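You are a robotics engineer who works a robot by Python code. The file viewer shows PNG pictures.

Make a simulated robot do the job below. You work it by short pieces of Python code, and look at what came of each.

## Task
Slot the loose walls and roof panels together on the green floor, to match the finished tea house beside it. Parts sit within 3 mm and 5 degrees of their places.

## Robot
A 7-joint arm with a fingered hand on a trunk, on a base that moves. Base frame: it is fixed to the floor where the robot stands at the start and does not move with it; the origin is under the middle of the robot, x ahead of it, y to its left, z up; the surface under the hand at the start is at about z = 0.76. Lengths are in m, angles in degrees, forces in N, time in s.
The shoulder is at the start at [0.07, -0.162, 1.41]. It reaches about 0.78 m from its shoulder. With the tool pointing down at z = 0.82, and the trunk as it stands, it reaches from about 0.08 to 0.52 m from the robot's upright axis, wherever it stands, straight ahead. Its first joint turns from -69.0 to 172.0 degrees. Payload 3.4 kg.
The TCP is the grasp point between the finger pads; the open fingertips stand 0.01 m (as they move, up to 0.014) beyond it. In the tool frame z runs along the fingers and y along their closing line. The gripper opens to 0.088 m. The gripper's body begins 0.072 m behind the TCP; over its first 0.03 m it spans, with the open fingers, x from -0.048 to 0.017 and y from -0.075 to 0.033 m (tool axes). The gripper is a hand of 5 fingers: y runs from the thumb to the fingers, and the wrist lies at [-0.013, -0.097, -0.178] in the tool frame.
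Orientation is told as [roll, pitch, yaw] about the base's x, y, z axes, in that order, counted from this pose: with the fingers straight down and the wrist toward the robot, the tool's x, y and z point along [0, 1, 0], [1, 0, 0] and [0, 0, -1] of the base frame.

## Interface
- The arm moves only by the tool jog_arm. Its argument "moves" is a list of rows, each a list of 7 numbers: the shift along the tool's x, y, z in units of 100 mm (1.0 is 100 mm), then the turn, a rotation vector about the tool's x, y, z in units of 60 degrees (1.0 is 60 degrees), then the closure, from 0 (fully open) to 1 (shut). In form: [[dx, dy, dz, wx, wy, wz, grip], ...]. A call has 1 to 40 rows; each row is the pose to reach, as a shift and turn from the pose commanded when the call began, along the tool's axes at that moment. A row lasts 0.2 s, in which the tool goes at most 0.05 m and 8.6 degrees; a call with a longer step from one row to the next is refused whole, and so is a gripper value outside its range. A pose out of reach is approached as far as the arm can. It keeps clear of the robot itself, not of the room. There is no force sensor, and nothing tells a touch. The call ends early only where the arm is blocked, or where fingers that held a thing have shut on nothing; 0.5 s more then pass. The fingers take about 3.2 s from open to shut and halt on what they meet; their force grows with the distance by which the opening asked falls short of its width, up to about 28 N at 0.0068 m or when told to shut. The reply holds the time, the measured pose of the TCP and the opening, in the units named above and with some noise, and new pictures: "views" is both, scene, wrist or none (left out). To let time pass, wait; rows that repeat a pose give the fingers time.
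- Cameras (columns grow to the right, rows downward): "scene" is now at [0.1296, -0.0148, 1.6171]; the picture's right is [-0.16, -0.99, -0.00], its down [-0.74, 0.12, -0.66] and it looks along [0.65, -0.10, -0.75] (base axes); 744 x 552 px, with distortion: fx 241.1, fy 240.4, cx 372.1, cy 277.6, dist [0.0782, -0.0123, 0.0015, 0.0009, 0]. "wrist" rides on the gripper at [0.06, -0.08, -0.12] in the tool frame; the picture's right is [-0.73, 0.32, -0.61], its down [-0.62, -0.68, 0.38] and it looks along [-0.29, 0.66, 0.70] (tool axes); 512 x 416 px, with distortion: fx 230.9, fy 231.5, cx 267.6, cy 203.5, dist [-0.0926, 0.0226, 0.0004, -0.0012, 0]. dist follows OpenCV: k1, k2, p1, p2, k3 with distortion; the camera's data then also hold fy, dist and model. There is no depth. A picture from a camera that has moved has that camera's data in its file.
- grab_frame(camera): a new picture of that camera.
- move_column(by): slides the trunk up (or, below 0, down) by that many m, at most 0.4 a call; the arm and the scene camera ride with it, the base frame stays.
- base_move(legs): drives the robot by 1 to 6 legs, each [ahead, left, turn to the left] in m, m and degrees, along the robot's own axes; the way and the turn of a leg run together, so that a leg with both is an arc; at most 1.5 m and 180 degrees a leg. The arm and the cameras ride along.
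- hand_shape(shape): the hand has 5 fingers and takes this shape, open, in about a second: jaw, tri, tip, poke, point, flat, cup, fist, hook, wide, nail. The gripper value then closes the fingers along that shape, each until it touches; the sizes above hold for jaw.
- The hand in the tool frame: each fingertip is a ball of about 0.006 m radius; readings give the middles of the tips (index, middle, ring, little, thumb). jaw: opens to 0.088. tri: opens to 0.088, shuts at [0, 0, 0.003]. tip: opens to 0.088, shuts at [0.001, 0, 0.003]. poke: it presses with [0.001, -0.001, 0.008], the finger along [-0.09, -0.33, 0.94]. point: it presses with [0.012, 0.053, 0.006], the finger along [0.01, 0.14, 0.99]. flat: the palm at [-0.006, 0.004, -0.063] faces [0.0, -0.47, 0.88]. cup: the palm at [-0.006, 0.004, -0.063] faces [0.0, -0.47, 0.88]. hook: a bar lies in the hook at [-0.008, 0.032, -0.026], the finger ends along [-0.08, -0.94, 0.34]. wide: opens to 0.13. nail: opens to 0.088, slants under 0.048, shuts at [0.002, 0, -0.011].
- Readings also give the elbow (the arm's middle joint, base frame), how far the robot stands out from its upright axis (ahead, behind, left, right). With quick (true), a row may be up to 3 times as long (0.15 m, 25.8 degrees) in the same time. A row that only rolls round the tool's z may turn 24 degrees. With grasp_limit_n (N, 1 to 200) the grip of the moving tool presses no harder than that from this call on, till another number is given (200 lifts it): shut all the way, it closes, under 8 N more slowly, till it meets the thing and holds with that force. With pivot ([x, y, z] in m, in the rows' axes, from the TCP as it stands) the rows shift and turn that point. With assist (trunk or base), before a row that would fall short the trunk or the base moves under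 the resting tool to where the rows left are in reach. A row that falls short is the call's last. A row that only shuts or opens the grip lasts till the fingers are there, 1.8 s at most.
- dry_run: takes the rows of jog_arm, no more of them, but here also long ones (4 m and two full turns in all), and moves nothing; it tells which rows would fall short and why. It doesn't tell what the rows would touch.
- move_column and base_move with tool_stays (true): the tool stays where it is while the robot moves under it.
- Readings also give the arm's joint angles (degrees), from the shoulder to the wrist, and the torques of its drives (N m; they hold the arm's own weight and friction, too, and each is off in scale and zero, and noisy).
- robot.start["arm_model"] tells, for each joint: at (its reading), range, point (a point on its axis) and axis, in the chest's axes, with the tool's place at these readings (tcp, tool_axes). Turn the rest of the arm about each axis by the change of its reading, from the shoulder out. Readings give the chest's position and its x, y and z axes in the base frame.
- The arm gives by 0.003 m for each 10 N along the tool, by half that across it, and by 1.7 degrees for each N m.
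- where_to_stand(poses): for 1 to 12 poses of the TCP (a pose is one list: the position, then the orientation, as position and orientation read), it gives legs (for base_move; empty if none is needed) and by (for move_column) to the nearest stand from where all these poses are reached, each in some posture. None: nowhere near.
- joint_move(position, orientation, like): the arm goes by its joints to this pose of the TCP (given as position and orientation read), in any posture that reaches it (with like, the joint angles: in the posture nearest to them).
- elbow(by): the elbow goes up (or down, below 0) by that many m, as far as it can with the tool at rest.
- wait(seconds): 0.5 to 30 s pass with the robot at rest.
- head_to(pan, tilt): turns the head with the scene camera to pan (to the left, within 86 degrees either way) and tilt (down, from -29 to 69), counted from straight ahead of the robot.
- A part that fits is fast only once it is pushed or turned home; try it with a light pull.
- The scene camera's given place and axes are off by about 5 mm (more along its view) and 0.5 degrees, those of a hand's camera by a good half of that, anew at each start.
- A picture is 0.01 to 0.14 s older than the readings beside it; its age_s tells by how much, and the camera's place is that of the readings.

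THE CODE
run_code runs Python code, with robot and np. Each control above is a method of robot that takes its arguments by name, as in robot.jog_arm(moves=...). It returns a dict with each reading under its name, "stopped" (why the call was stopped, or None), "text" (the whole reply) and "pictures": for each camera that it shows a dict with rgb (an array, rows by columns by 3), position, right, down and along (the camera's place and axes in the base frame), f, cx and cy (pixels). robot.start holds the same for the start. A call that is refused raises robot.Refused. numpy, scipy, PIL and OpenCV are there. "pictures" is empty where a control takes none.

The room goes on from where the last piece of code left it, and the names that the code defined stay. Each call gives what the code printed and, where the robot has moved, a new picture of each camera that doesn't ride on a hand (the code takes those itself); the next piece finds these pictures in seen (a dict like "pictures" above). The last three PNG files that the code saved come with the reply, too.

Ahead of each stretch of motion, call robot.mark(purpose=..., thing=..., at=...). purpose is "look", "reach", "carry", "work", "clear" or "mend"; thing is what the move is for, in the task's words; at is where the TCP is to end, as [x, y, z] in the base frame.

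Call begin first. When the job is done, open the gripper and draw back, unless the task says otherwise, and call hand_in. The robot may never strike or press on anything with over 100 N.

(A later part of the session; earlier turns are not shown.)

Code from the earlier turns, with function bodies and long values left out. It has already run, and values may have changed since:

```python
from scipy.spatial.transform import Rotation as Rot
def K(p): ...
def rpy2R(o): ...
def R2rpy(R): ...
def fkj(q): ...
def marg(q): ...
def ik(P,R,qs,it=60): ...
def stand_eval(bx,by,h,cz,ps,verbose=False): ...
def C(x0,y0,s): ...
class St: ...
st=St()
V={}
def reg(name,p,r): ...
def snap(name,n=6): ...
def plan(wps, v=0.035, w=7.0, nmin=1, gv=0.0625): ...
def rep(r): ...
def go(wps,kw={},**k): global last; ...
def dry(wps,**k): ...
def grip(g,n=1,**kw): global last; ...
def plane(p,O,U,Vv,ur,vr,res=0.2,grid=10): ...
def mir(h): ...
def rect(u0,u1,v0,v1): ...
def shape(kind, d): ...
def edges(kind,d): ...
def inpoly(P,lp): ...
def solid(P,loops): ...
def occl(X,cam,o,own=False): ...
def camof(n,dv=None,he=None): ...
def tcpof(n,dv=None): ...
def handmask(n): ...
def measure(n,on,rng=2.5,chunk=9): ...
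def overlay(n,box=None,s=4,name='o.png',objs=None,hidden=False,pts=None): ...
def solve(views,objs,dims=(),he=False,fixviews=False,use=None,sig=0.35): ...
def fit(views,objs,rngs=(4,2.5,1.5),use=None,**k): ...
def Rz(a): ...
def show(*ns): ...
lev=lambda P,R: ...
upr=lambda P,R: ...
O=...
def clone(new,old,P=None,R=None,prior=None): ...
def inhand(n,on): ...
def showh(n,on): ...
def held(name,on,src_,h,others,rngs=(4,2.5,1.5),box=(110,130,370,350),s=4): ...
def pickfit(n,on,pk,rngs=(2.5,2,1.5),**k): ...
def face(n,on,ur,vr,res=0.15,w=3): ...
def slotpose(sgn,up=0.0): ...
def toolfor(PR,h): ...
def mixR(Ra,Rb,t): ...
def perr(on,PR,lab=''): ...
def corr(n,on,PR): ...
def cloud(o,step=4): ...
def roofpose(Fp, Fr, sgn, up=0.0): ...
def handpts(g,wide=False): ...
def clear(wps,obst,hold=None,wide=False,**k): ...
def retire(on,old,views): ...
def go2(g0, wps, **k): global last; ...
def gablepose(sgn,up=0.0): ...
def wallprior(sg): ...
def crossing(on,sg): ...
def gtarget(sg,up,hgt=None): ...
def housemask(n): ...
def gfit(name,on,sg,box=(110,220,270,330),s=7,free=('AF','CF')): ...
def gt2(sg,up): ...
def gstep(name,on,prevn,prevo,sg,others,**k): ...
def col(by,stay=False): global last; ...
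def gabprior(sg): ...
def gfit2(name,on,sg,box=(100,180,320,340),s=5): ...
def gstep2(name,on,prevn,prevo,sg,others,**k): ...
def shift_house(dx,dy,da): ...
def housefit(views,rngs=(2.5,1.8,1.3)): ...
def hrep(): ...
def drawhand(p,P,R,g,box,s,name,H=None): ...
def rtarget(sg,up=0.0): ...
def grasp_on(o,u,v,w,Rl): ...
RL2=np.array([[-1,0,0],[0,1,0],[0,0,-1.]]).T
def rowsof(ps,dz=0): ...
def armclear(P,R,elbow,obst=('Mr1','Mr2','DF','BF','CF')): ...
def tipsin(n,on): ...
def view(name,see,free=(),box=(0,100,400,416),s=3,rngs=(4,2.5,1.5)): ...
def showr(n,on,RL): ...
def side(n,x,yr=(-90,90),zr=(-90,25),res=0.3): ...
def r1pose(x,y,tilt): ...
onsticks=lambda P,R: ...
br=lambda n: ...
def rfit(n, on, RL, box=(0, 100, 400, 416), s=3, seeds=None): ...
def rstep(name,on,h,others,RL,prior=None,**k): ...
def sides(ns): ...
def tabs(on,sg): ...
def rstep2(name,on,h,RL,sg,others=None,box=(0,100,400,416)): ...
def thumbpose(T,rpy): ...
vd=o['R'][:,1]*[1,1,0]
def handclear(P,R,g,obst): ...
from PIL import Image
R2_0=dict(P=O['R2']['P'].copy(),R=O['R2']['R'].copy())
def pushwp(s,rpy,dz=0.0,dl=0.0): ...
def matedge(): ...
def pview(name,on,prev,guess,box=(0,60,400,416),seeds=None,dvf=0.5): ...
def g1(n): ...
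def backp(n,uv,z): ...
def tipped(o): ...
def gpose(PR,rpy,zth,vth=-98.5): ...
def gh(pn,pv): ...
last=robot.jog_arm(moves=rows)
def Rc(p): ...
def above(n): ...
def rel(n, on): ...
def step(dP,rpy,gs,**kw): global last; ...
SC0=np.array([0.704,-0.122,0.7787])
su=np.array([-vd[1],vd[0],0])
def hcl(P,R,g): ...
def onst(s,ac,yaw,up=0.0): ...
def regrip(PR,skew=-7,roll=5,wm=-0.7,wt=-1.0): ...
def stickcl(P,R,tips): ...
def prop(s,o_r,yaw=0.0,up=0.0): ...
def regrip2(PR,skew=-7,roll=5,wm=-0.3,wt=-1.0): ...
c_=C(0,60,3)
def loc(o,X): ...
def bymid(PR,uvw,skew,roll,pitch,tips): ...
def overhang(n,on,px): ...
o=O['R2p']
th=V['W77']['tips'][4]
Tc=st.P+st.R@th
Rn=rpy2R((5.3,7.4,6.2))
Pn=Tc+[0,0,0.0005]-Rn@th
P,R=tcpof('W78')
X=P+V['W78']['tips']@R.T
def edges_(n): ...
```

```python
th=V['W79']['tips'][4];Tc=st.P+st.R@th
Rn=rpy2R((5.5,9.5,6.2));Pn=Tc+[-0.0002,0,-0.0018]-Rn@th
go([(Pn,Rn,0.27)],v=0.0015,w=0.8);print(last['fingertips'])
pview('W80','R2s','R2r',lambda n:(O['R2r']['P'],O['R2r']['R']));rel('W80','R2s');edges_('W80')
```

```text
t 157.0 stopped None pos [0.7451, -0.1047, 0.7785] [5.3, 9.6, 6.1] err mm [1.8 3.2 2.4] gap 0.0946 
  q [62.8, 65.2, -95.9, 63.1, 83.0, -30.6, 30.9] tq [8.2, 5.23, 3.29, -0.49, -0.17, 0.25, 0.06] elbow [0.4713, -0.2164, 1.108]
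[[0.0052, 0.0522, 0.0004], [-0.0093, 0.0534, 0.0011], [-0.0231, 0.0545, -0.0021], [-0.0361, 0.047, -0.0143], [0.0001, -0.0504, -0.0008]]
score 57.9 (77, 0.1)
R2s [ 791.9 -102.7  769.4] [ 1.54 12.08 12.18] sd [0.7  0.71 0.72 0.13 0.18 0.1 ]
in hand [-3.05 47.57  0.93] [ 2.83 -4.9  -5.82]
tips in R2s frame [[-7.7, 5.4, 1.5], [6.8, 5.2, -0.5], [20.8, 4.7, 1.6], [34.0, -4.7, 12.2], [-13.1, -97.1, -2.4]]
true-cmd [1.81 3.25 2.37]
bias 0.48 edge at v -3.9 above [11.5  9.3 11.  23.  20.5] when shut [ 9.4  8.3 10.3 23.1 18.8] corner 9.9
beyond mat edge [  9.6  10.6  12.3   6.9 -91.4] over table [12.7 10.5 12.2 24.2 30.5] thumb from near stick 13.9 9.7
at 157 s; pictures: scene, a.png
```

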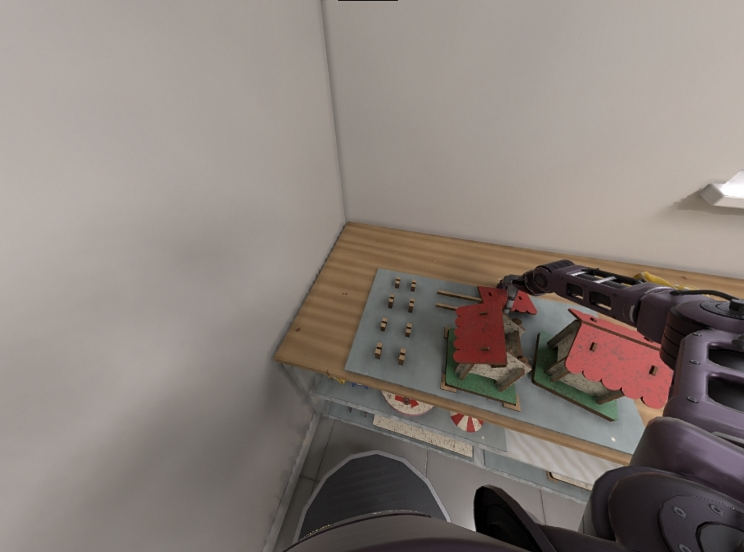

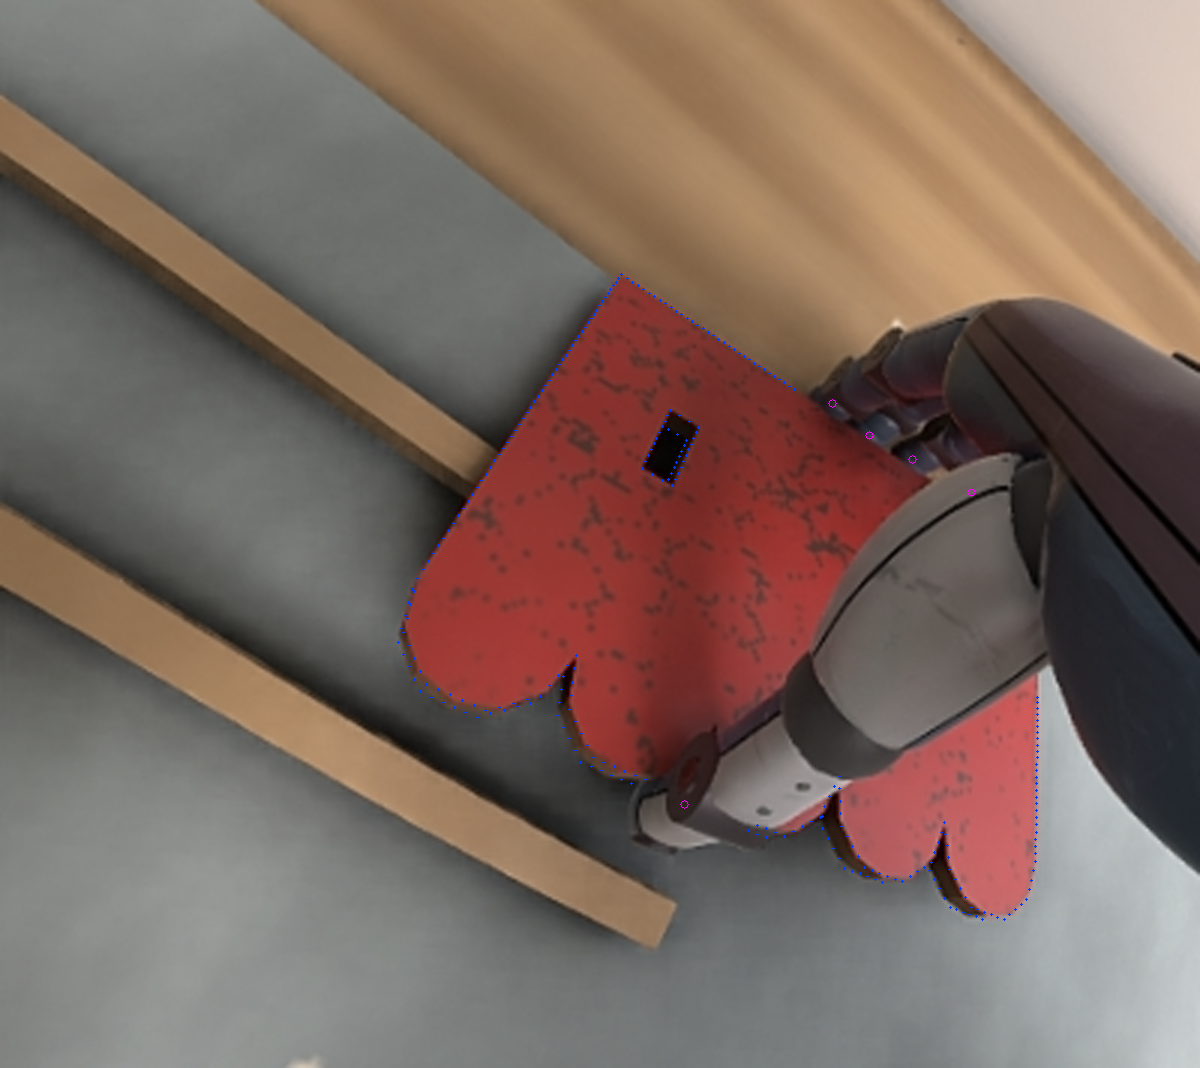

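```python
step([0,0,0.2],None,[0.37]*6,grasp_limit_n=3)
pview('W81','R2t','R2s',lambda n:(O['R2s']['P'],O['R2s']['R']));rel('W81','R2t')
def tipcrop(n):
    im=V[n]['rgb'] if 'rgb' in V[n] else V[n]['img']
    Image.fromarray(np.clip((np.hstack([im[160:240,250:330],im[290:370,190:270]])/255)**0.6*255,0,255).astype(np.uint8)).resize((1280,640),Image.BICUBIC).save('b.png')
tipcrop('W81')
```

```text
t 158.3 stopped None pos [0.7456, -0.1052, 0.778] [5.3, 9.5, 6.1] err mm [2.3 2.7 1.7] gap 0.0951 
  q [62.7, 65.1, -95.8, 62.8, 83.2, -30.4, 30.5] tq [8.3, 5.29, 3.08, -0.55, -0.14, 0.12, 0.06] elbow [0.4697, -0.2126, 1.1049]
[[0.0049, 0.052, 0.0002], [-0.0093, 0.0534, 0.0011], [-0.0231, 0.0545, -0.0021], [-0.0361, 0.047, -0.0143], [0.0012, -0.0509, 0.0001]]
score 59.5 (80, 0.11)
R2t [ 792.5 -103.2  769.2] [ 1.53 12.05 12.04] sd [0.7  0.71 0.72 0.13 0.18 0.1 ]
in hand [-3.02 47.7   0.64] [ 2.89 -4.87 -5.67]
tips in R2t frame [[-7.4, 5.0, 1.3], [6.8, 5.1, -0.7], [20.8, 4.7, 1.3], [34.0, -4.7, 11.9], [-14.1, -97.6, -3.6]]
true-cmd [2.31 2.75 1.67]
bias 0.46 edge at v -4.6 above [11.3  8.9 10.6 22.6 19.2] when shut [ 9.   7.9  9.9 22.7 18.2] corner 9.7
at 158 s; pictures: scene, a.png, b.png
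```

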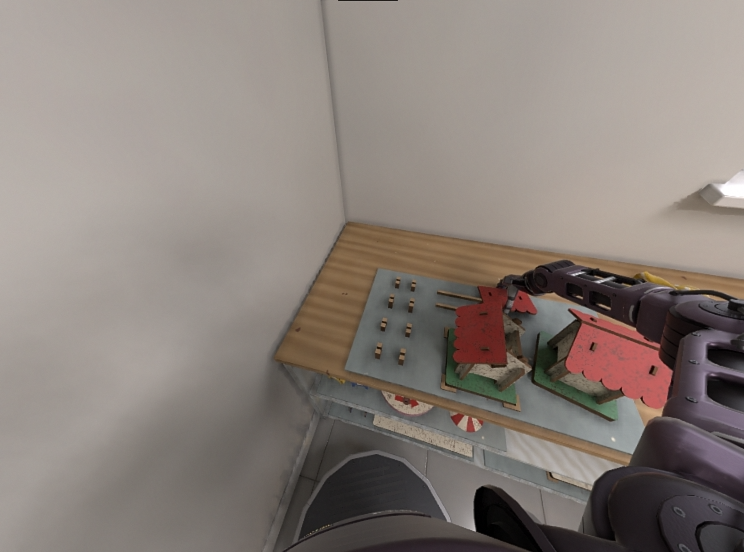

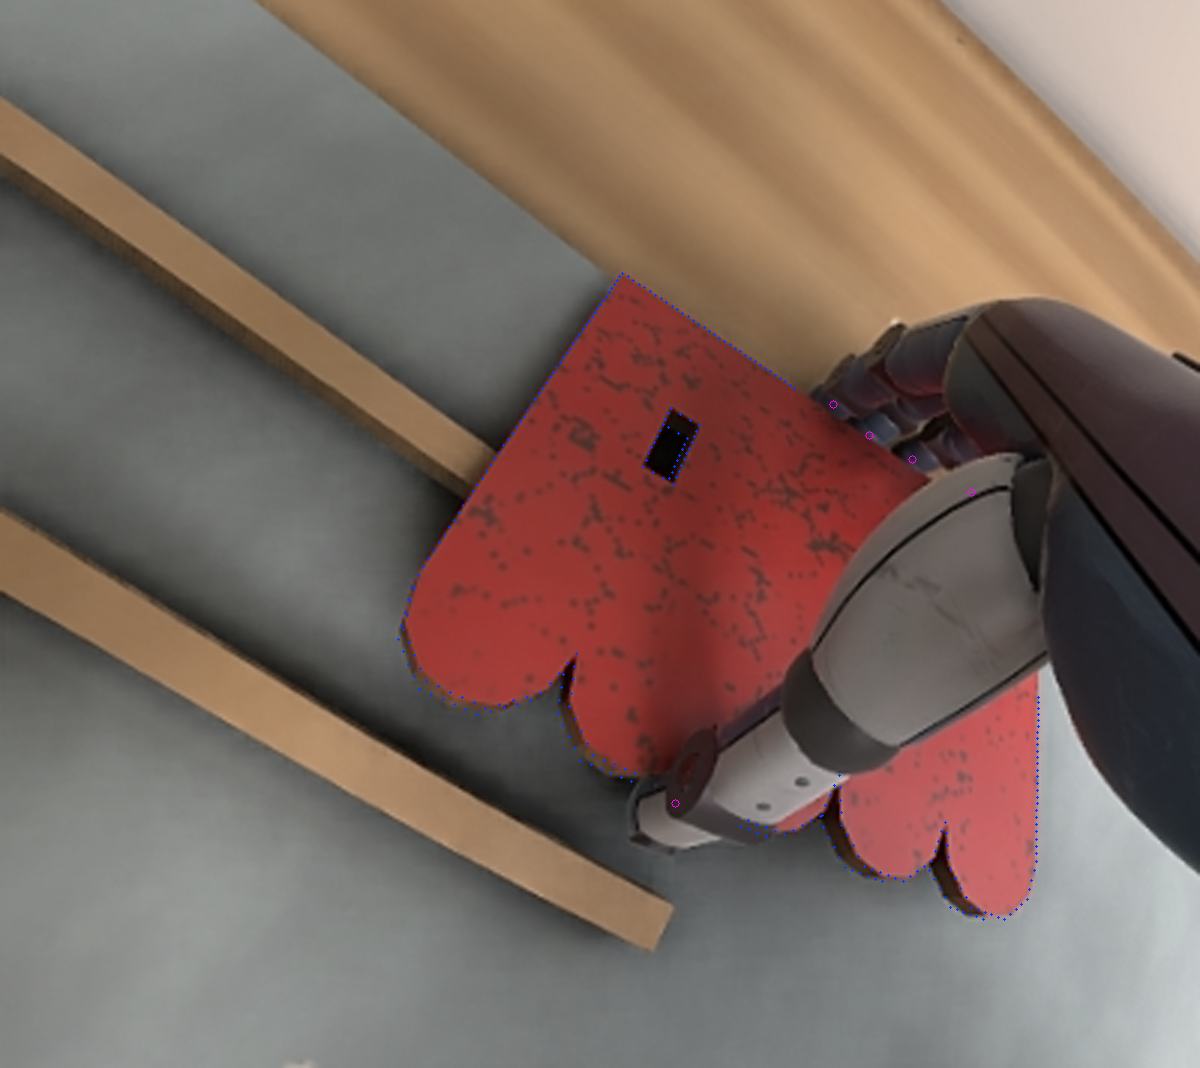

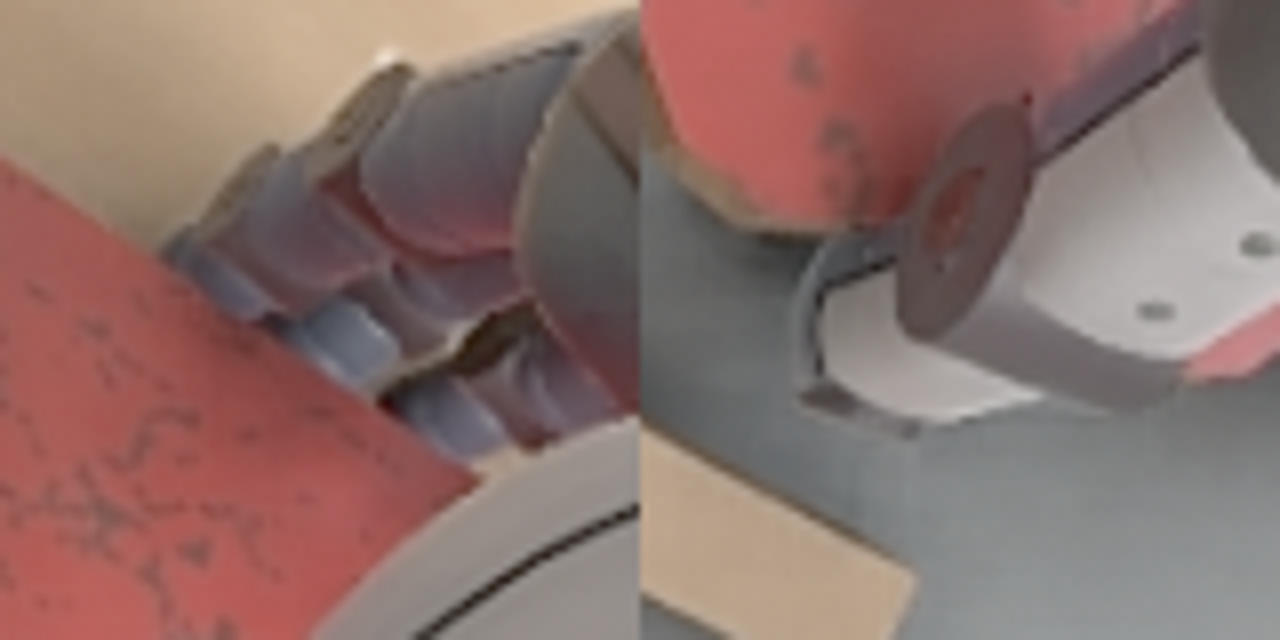

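```python
robot.mark(purpose='carry',thing='second roof panel',at=[0.517,-0.093,0.912])
go([(st.P+[0,0,0.003],st.R,0.37,0.001),(st.P+[0.001,0,0.011],st.R,0.37,0.002)],v=0.002)
print(last['fingertips'])
pview('W82','R2u','R2t',gh('R2t','W81'),seeds=[(0,0,0),(0,-1.5,0),(0,-3,0),(0,-6,0),(0,-10,0)]);tipcrop('W82')
```

```text
t 160.2 stopped None pos [0.7453, -0.1058, 0.7892] [5.3, 9.5, 6.0] err mm [1.  2.1 1.9] gap 0.0933 
  q [63.9, 66.4, -95.5, 64.8, 82.2, -32.1, 31.5] tq [9.71, 5.08, 4.34, -0.39, -0.15, 0.38, 0.08] elbow [0.4701, -0.2195, 1.112]
[[0.0049, 0.0525, 0.0011], [-0.009, 0.0533, 0.0021], [-0.0231, 0.0545, -0.0021], [-0.0361, 0.047, -0.0143], [-0.0005, -0.051, 0.0015]]
score 54.6 (75, 0.13)
R2u [ 792.2 -104.1  778.9] [ 2.87 12.09 12.13] sd [0.7  0.71 0.72 0.14 0.18 0.1 ]
in hand [-3.4  47.93  2.15] [ 3.02 -3.57 -5.83]
tips in R2u frame [[-7.7, 5.3, 1.8], [6.1, 4.8, -0.1], [20.5, 4.3, 3.3], [33.3, -5.1, 14.2], [-13.0, -98.0, -4.0]]
true-cmd [1.01 2.15 1.87]
at 160 s; pictures: scene, a.png, b.png
```

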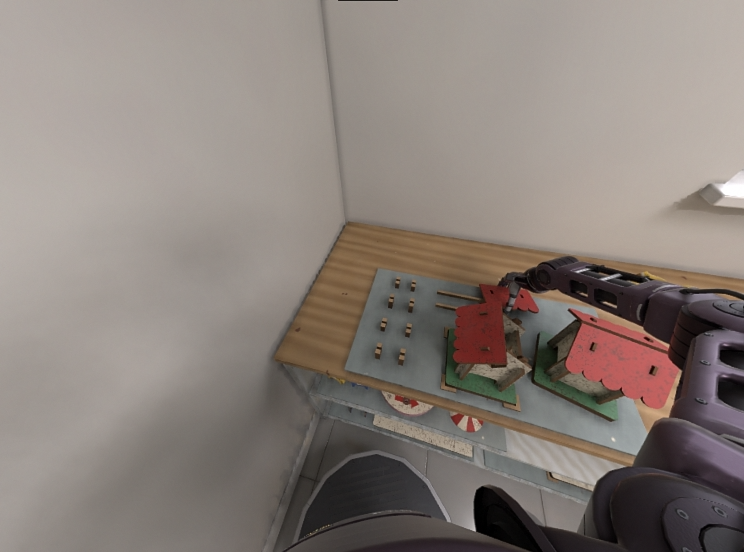

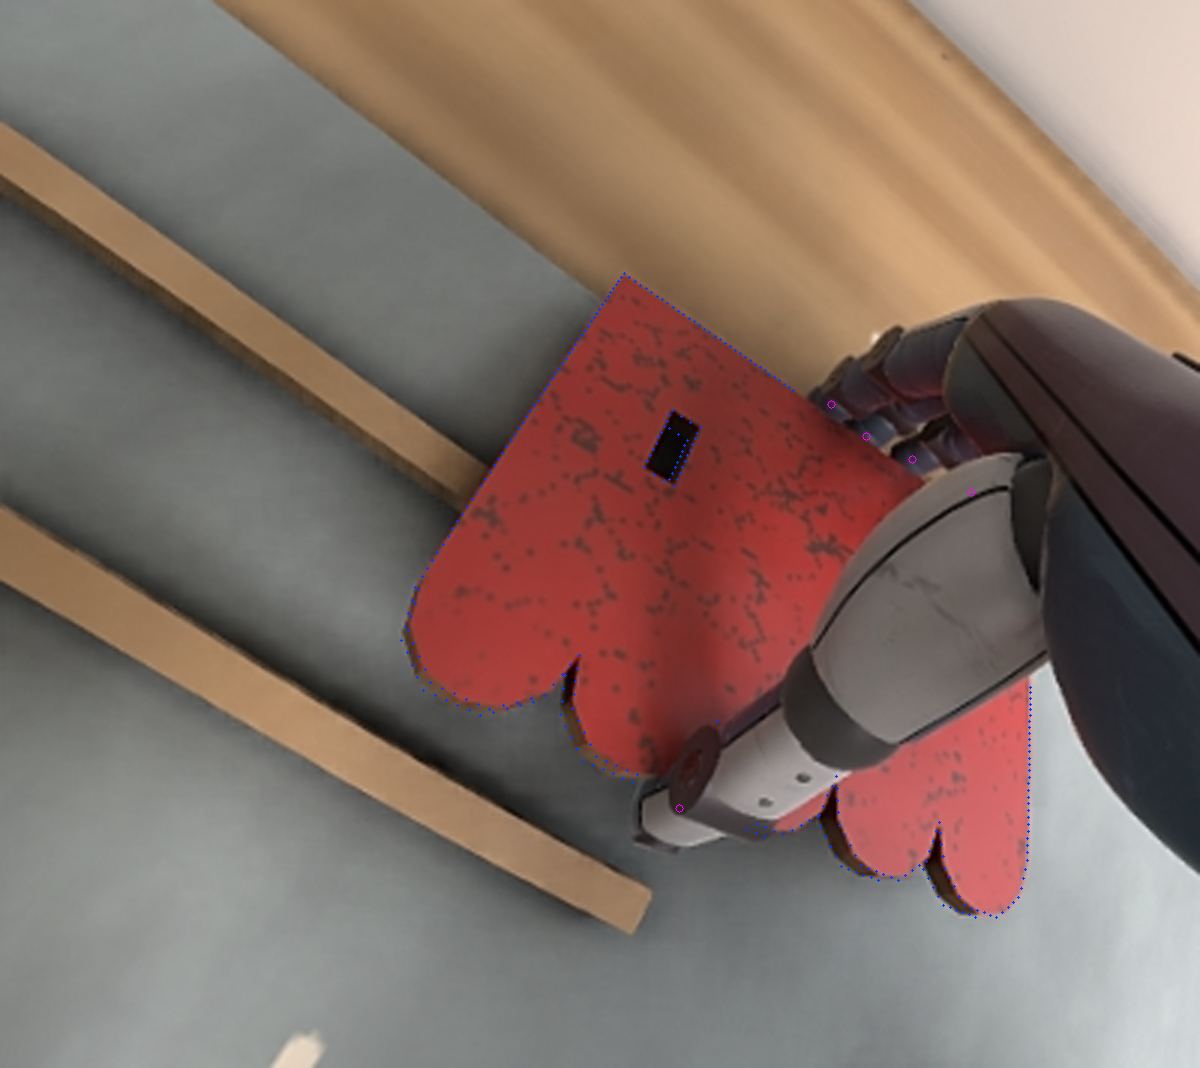

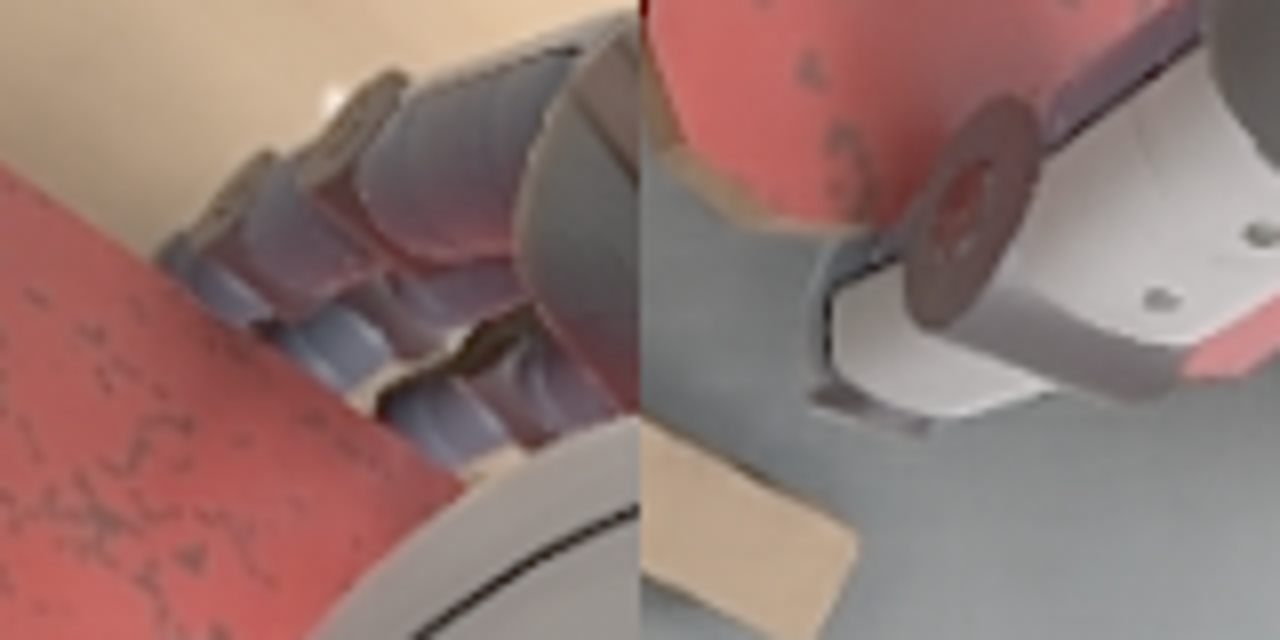

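```python
go([(st.P+[-0.002,0.022,0.006],(4,8,14),0.37)],v=0.0025,w=1)
print(last['fingertips'])
pview('W83','R2v','R2u',gh('R2u','W82'),seeds=[(0,0,0),(0,-1.5,0),(0,-3,0),(0,-6,0),(0,-10,0)]);tipcrop('W83')
```

```text
t 162.7 stopped None pos [0.7448, -0.0809, 0.7942] [3.8, 8.0, 14.0] err mm [2.5 5.  0.9] gap 0.0912 
  q [64.8, 65.9, -94.9, 67.7, 80.5, -32.0, 26.3] tq [9.36, 4.93, 4.16, -0.42, -0.16, 0.54, 0.07] elbow [0.4711, -0.2153, 1.1113]
[[0.0049, 0.0525, 0.0011], [-0.009, 0.0533, 0.0021], [-0.0231, 0.0545, -0.0021], [-0.0361, 0.047, -0.0143], [0.0006, -0.0514, 0.0013]]
score 30.5 (53, 0.12)
R2v [792.1 -73.7 788.2] [ 1.86  9.64 19.59] sd [0.71 0.71 0.79 0.31 0.31 0.12]
in hand [-4.43 47.99 -1.01] [ 1.91 -2.79 -5.43]
tips in R2v frame [[-8.9, 5.4, -1.5], [4.9, 5.0, -3.2], [19.2, 4.7, 0.4], [32.0, -4.4, 11.6], [-14.6, -98.3, -5.1]]
true-cmd [2.51 5.05 0.87]
at 163 s; pictures: scene, a.png, b.png
```

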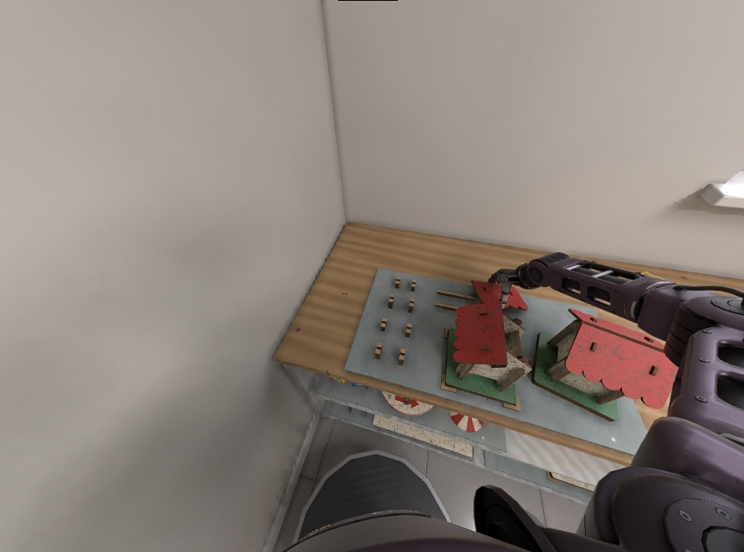

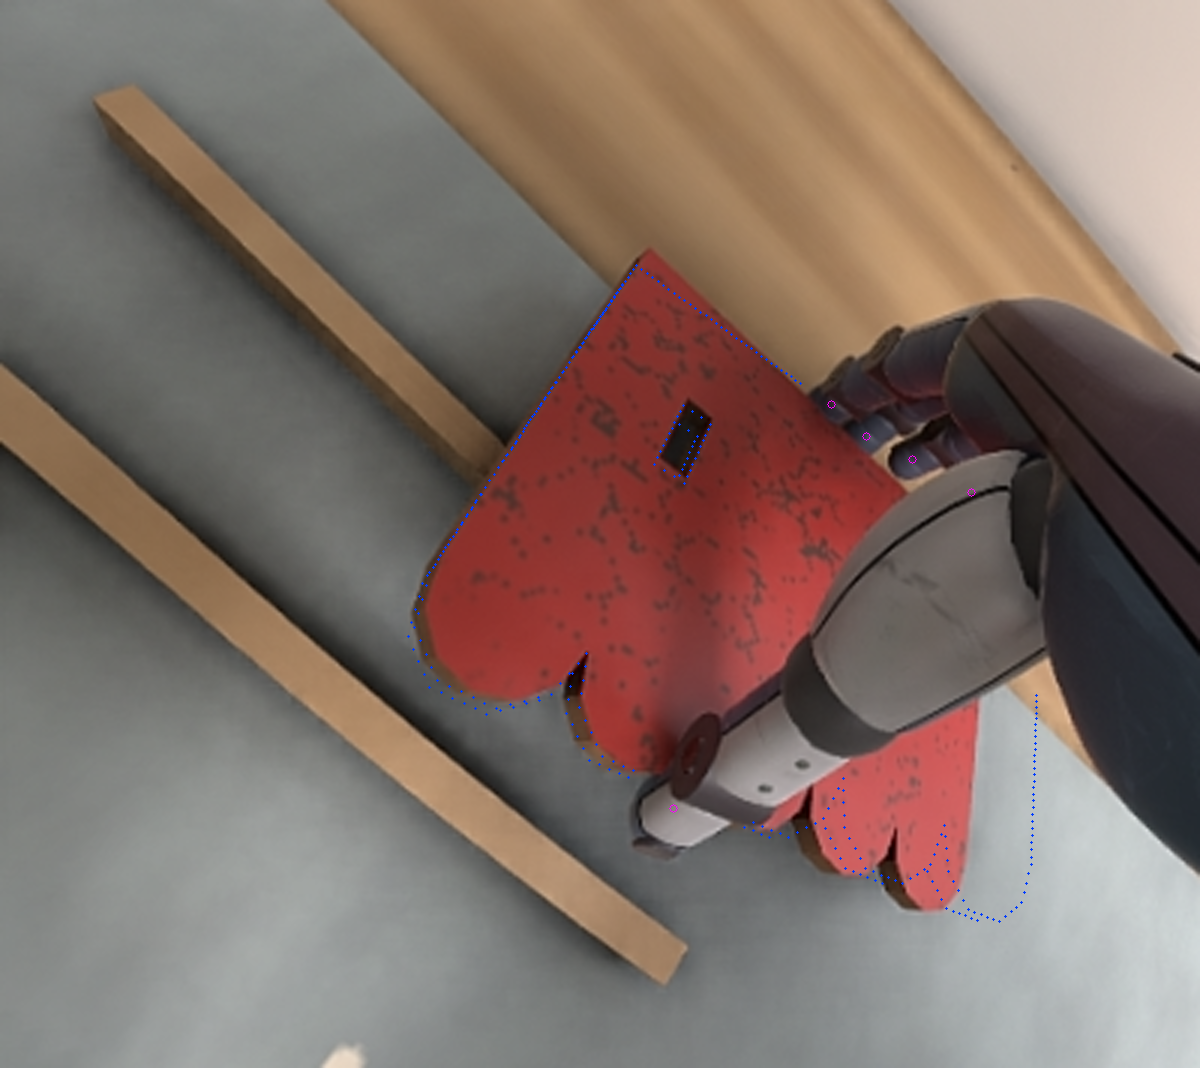

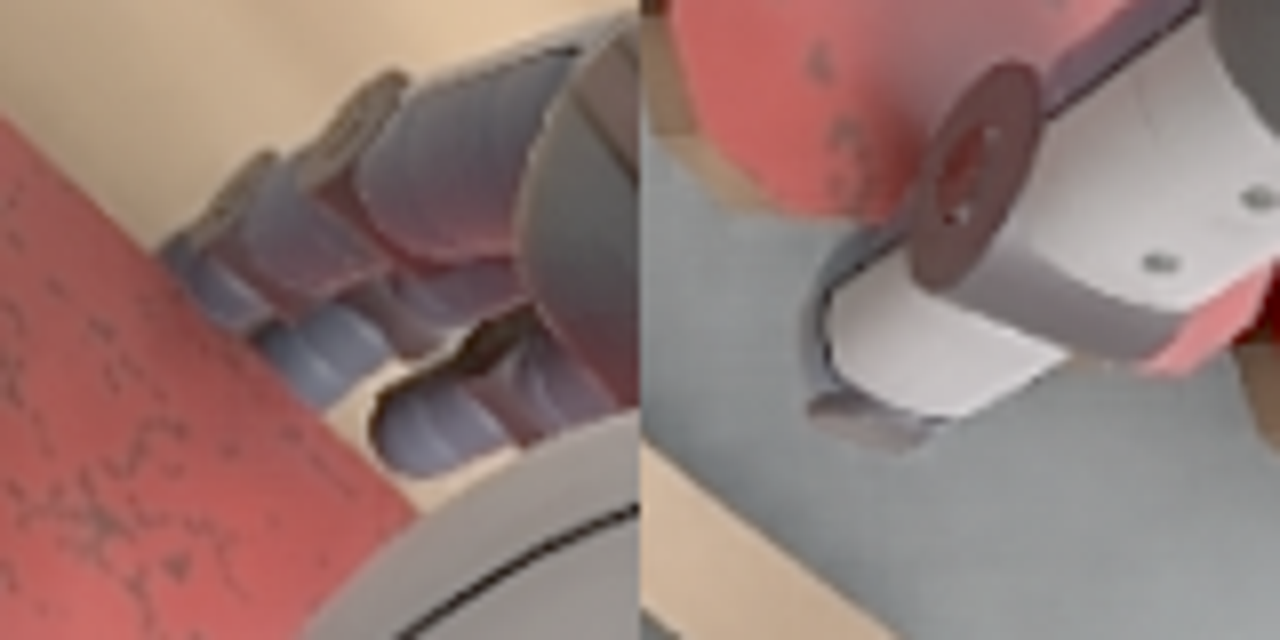

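```python
pickfit('W83','R2v',[((-70.3,0,3),c_(650,247)),((-42.2,-83.6,3),c_(588,652)),((42.2,-83.6,3),c_(896,827)),((-45.8,-27.2,3),c_(689,399)),((-38.5,-44,3),c_(685,479)),((56.2,-97.6,3),c_(928,908))],rngs=(4,2.5,1.5))
rfit('W83','R2v',RL2,box=(0,60,400,416),seeds=[(0,0,0),(1.5,0,0),(-1.5,0,0),(0,1.5,0),(0,-1.5,0)])
o=O['R2v']
print('stick end',loc(o,SC0+vd*0.029),'stick +40',loc(o,SC0+vd*0.029+su*0.04),'stick +100',loc(o,SC0+vd*0.029+su*0.1))
for s in(-30,0,60): print('mat edge',loc(o,R2_0['P']+R2_0['R']@np.array([-74-s,9.2,-3.03])/1000))
print([(o['P']+o['R']@np.array([u,v,-3.03])/1000)[2].round(4) for u,v in((-70.3,0),(0,0),(70.3,0),(70,-88),(-70,-88))])
ims=[]
for n in ['W51','W52','W53','W54','W57','W58']:
    im=V[n]['rgb'] if 'rgb' in V[n] else V[n]['img'];ims.append(np.vstack([im[160:240,250:330],im[280:370,190:270]]))
im2=[]
for n in ['W70','W71','W74','W80','W81','W83']:
    im=V[n]['rgb'] if 'rgb' in V[n] else V[n]['img'];im2.append(np.vstack([im[160:240,250:330],im[280:370,190:270]]))
Image.fromarray(np.clip((np.vstack([np.hstack(ims),np.hstack(im2)])/255)**0.6*255,0,255).astype(np.uint8)).resize((1680,1190),Image.BICUBIC).save('b.png')
```

```text
{('W83', 'R2v'): (71, 0.14)}
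R2v [791.  -72.3 783. ] [11.91  9.32 19.56] sd [0.71 0.71 0.72 0.13 0.18 0.11]
in hand [-3.15 48.03  4.36] [91.86  1.58 -9.89]
score 48.0 (71, 0.14)
R2v [791.  -72.3 783. ] [11.91  9.32 19.56] sd [0.71 0.71 0.72 0.13 0.18 0.11]
in hand [-3.15 48.03  4.37] [ 2.06  7.26 -5.26]
tips in R2v frame [[-8.0, 5.1, 2.4], [6.0, 4.6, 3.2], [19.5, 4.4, 9.2], [30.1, -4.7, 22.6], [-13.0, -98.7, -1.6]]
true-cmd [2.51 5.05 0.87]
stick end [ 27.6 -68.9 -10.2] stick +40 [-10.7 -59.1 -16.6] stick +100 [-68.1 -44.5 -26.3]
mat edge [ 70.  -21.1  -5.6]
mat edge [ 41.3 -13.8 -10.5]
mat edge [-16.1   0.8 -20.1]
[np.float64(0.7944), np.float64(0.7801), np.float64(0.7658), np.float64(0.7801), np.float64(0.8086)]
at 163 s; pictures: a.png, b.png
```

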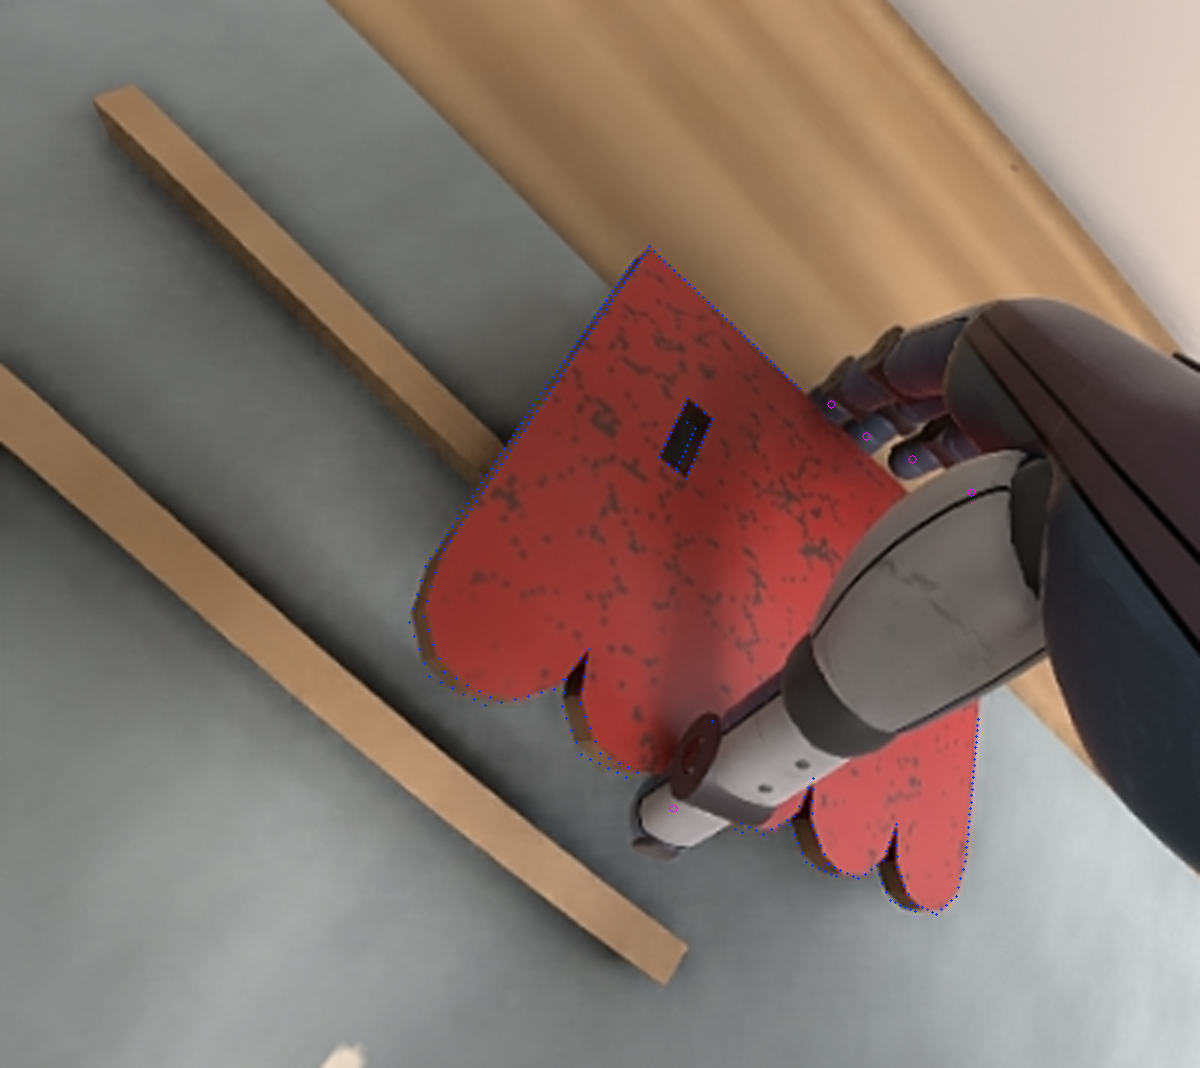

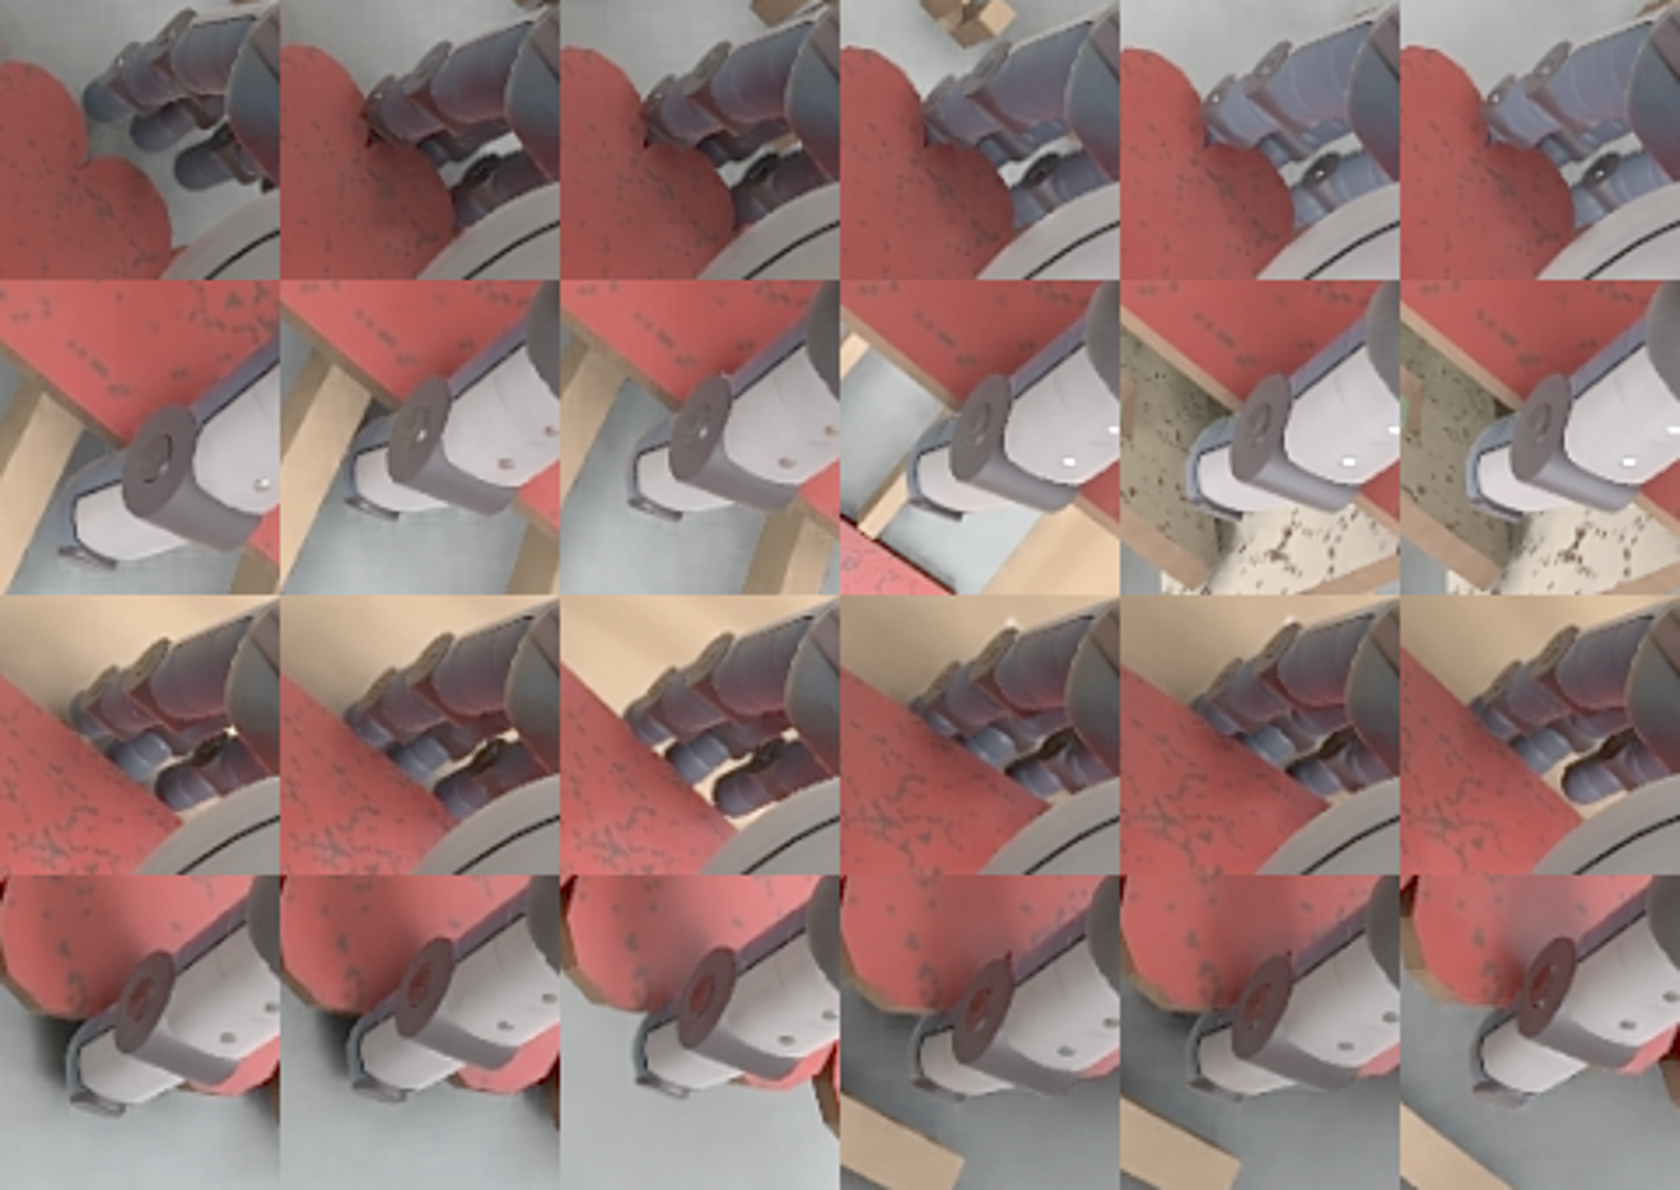

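```python
P,R=tcpof('W83');st.P=P-[0.0005,0.001,0.0]   # rebase the bookkeeping
PR=prop(40,3.5,yaw=4,up=0.001)
tt=V['W83']['tips'];Rn=PR[1]@Rz(-5.3)@Rot.from_euler('yx',[0,2.3],degrees=True).as_matrix()@RL2
Pn=PR[0]+PR[1]@np.array([-8,5.1,2.4])/1000-Rn@tt[0]
print(((Pn+tt@Rn.T-PR[0])@PR[1]*1000).round(1).tolist(),((Pn+tt@Rn.T)[:,2]-0.7579)*1000,Pn,R2rpy(Rn))
robot.mark(purpose='mend',thing='second roof panel',at=Pn.round(4).tolist())
off=np.array([0.0005,0.001,0.001])
go([(Pn-off+[0,0,0.006],mixR(st.R,Rn,0.9),0.37),(Pn-off,Rn,0.37)],v=0.003,w=2.5)
print(last['fingertips'])
pview('W84','R2w','R2v',lambda n:(PR[0],PR[1]@Rot.from_euler('y',1,degrees=True).as_matrix()));rel('W84','R2w');perr('R2w',prop(40,3.5,yaw=4))
```

```text
[[-8.0, 5.1, 2.4], [5.9, 4.7, 1.4], [20.1, 4.4, 5.7], [32.3, -4.8, 17.6], [-13.3, -98.7, -2.0]] [13.4373 12.3859 16.3911 29.757  30.9801] [ 0.742  -0.0731  0.7814] [-0.2945  9.8187  3.9035]
t 164.4 stopped None pos [0.741, -0.0745, 0.781] [-0.5, 10.0, 4.0] err mm [-0.5 -0.4  0.6] gap 0.0923 
  q [67.2, 62.4, -99.7, 68.9, 66.2, -37.8, 49.2] tq [9.23, 3.82, 3.91, -0.63, -0.2, 0.28, 0.0] elbow [0.482, -0.2014, 1.1111]
[[0.0049, 0.0525, 0.0011], [-0.0098, 0.0517, 0.0013], [-0.0231, 0.0545, -0.0021], [-0.0361, 0.047, -0.0143], [0.0001, -0.0503, 0.0012]]
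score 21.4 (52, 0.27)
R2w [785.9 -76.1 770.9] [ 0.95 13.31  6.98] sd [0.71 0.74 0.72 0.17 0.24 0.12]
in hand [-4.68 45.81  2.27] [ 3.32  0.85 -2.91]
tips in R2w frame [[-9.2, 7.1, 1.4], [5.4, 5.6, 1.4], [18.8, 7.5, 5.1], [31.2, -1.4, 17.0], [-9.6, -95.6, -4.6]]
true-cmd [-0.47 -0.38  0.6 ]
bias 1.22 edge at v -0.3 above [11.6 11.7 14.7 28.1 20.6] when shut [10.3 10.6 14.  28.2 21. ] corner 9.9
 R2w off target mm (u,v,w) [ 2.05 -3.67  1.2 ] deg [-1.18  0.62 -2.29]
at 164 s; pictures: scene, a.png
```

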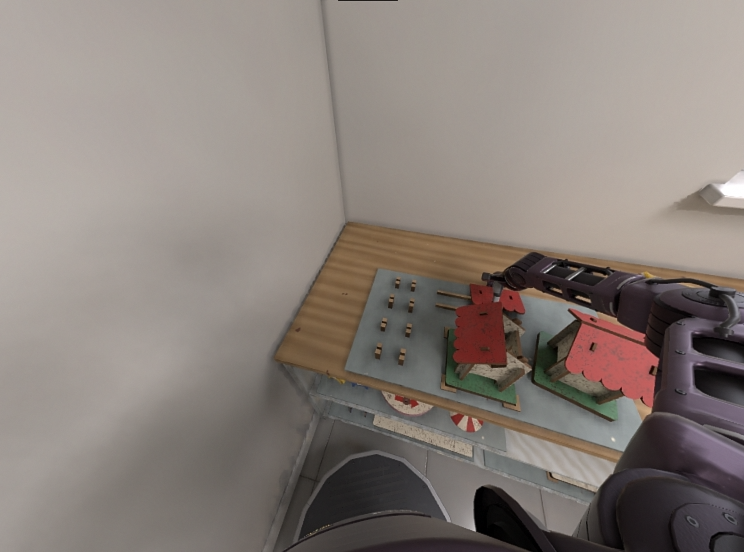

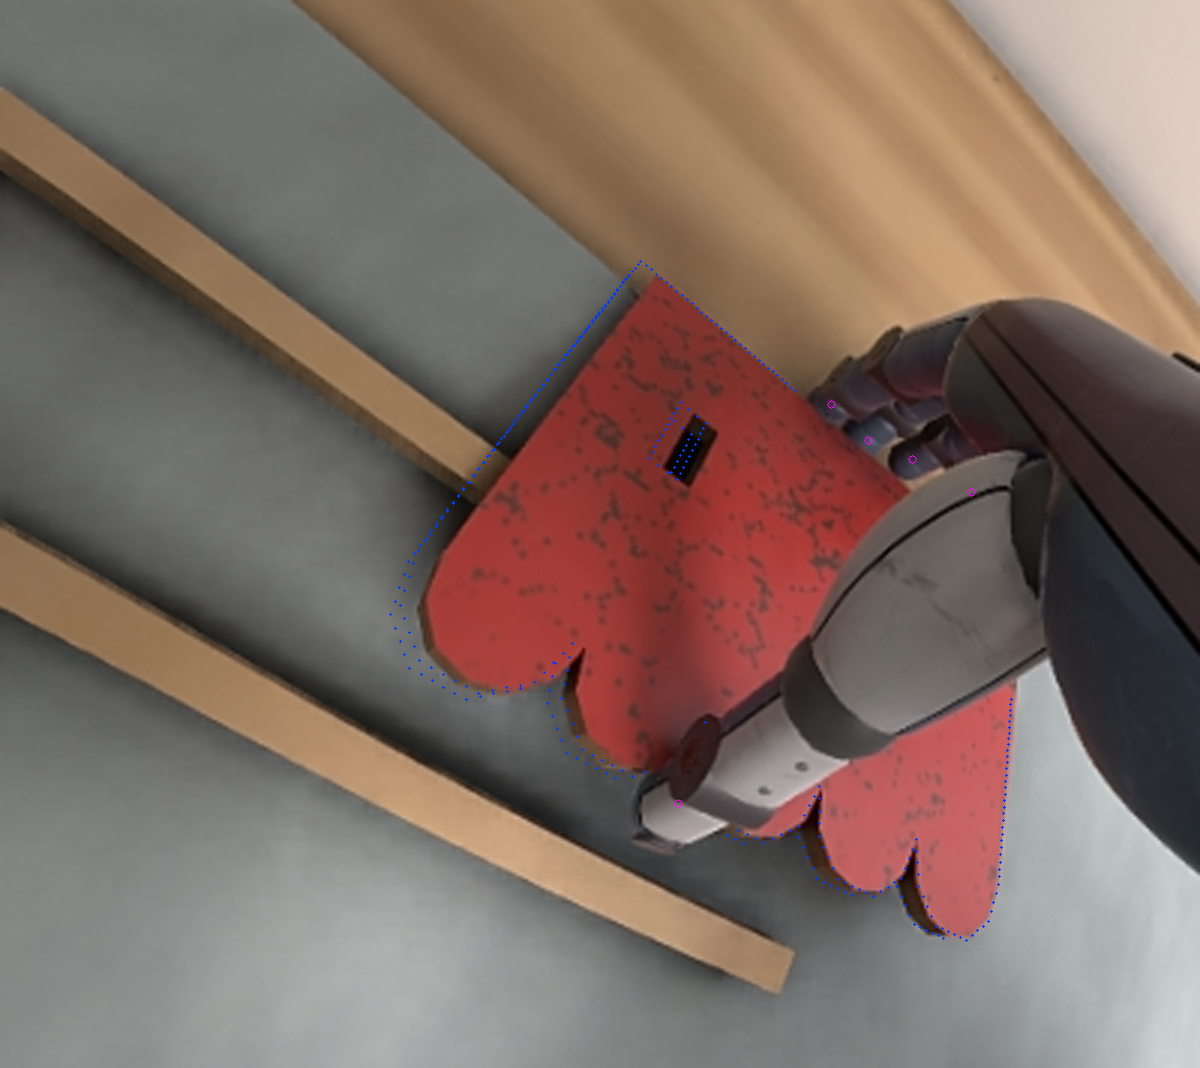

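```python
PK=[(-70.3,0,3),(-42.2,-83.6,3),(42.2,-83.6,3),(-45.8,-27.2,3),(-38.5,-44,3),(56.2,-97.6,3)]
def repick(n,on,px):
    pickfit(n,on,[(k,c_(*p)) for k,p in zip(PK,px) if p],rngs=(4,2.5,1.5))
    rfit(n,on,RL2,box=(0,60,400,416),seeds=[(0,0,0),(1.5,0,0),(-1.5,0,0),(0,1.5,0),(0,-1.5,0)])
repick('W84','R2w',[(656,276),(584,648),(916,840),(694,414),(688,486),(958,938)])
rel('W84','R2w');perr('R2w',prop(40,3.5,yaw=4));oh=overhang('W84','R2w',[(400,94),(500,179),(600,263)])
```

```text
{('W84', 'R2w'): (89, 0.15)}
R2w [787.8 -81.  768.6] [ 0.14 11.98  5.86] sd [0.7  0.71 0.72 0.13 0.16 0.1 ]
in hand [-9.67 47.67  4.29] [91.97 -1.22 -1.67]
score 64.1 (89, 0.15)
R2w [787.8 -81.  768.6] [ 0.14 11.98  5.86] sd [0.7  0.71 0.72 0.13 0.16 0.1 ]
in hand [-9.67 47.67  4.29] [ 1.98  0.28 -1.83]
tips in R2w frame [[-14.4, 5.2, 3.3], [0.2, 3.9, 3.1], [13.6, 6.2, 6.7], [26.3, -2.2, 18.7], [-12.9, -97.7, -0.3]]
true-cmd [-0.47 -0.38  0.6 ]
bias -0.77 edge at v -1.8 above [13.6 13.7 16.7 30.1 22.6] when shut [12.3 12.6 16.  30.2 23. ] corner 8.6
 R2w off target mm (u,v,w) [ 7.22 -2.19 -0.74] deg [ 0.14  0.02 -3.38]
mat edge [7.2 7.  7.1] z 0.7665 overhang at u=0 4.2
at 164 s; pictures: a.png
```

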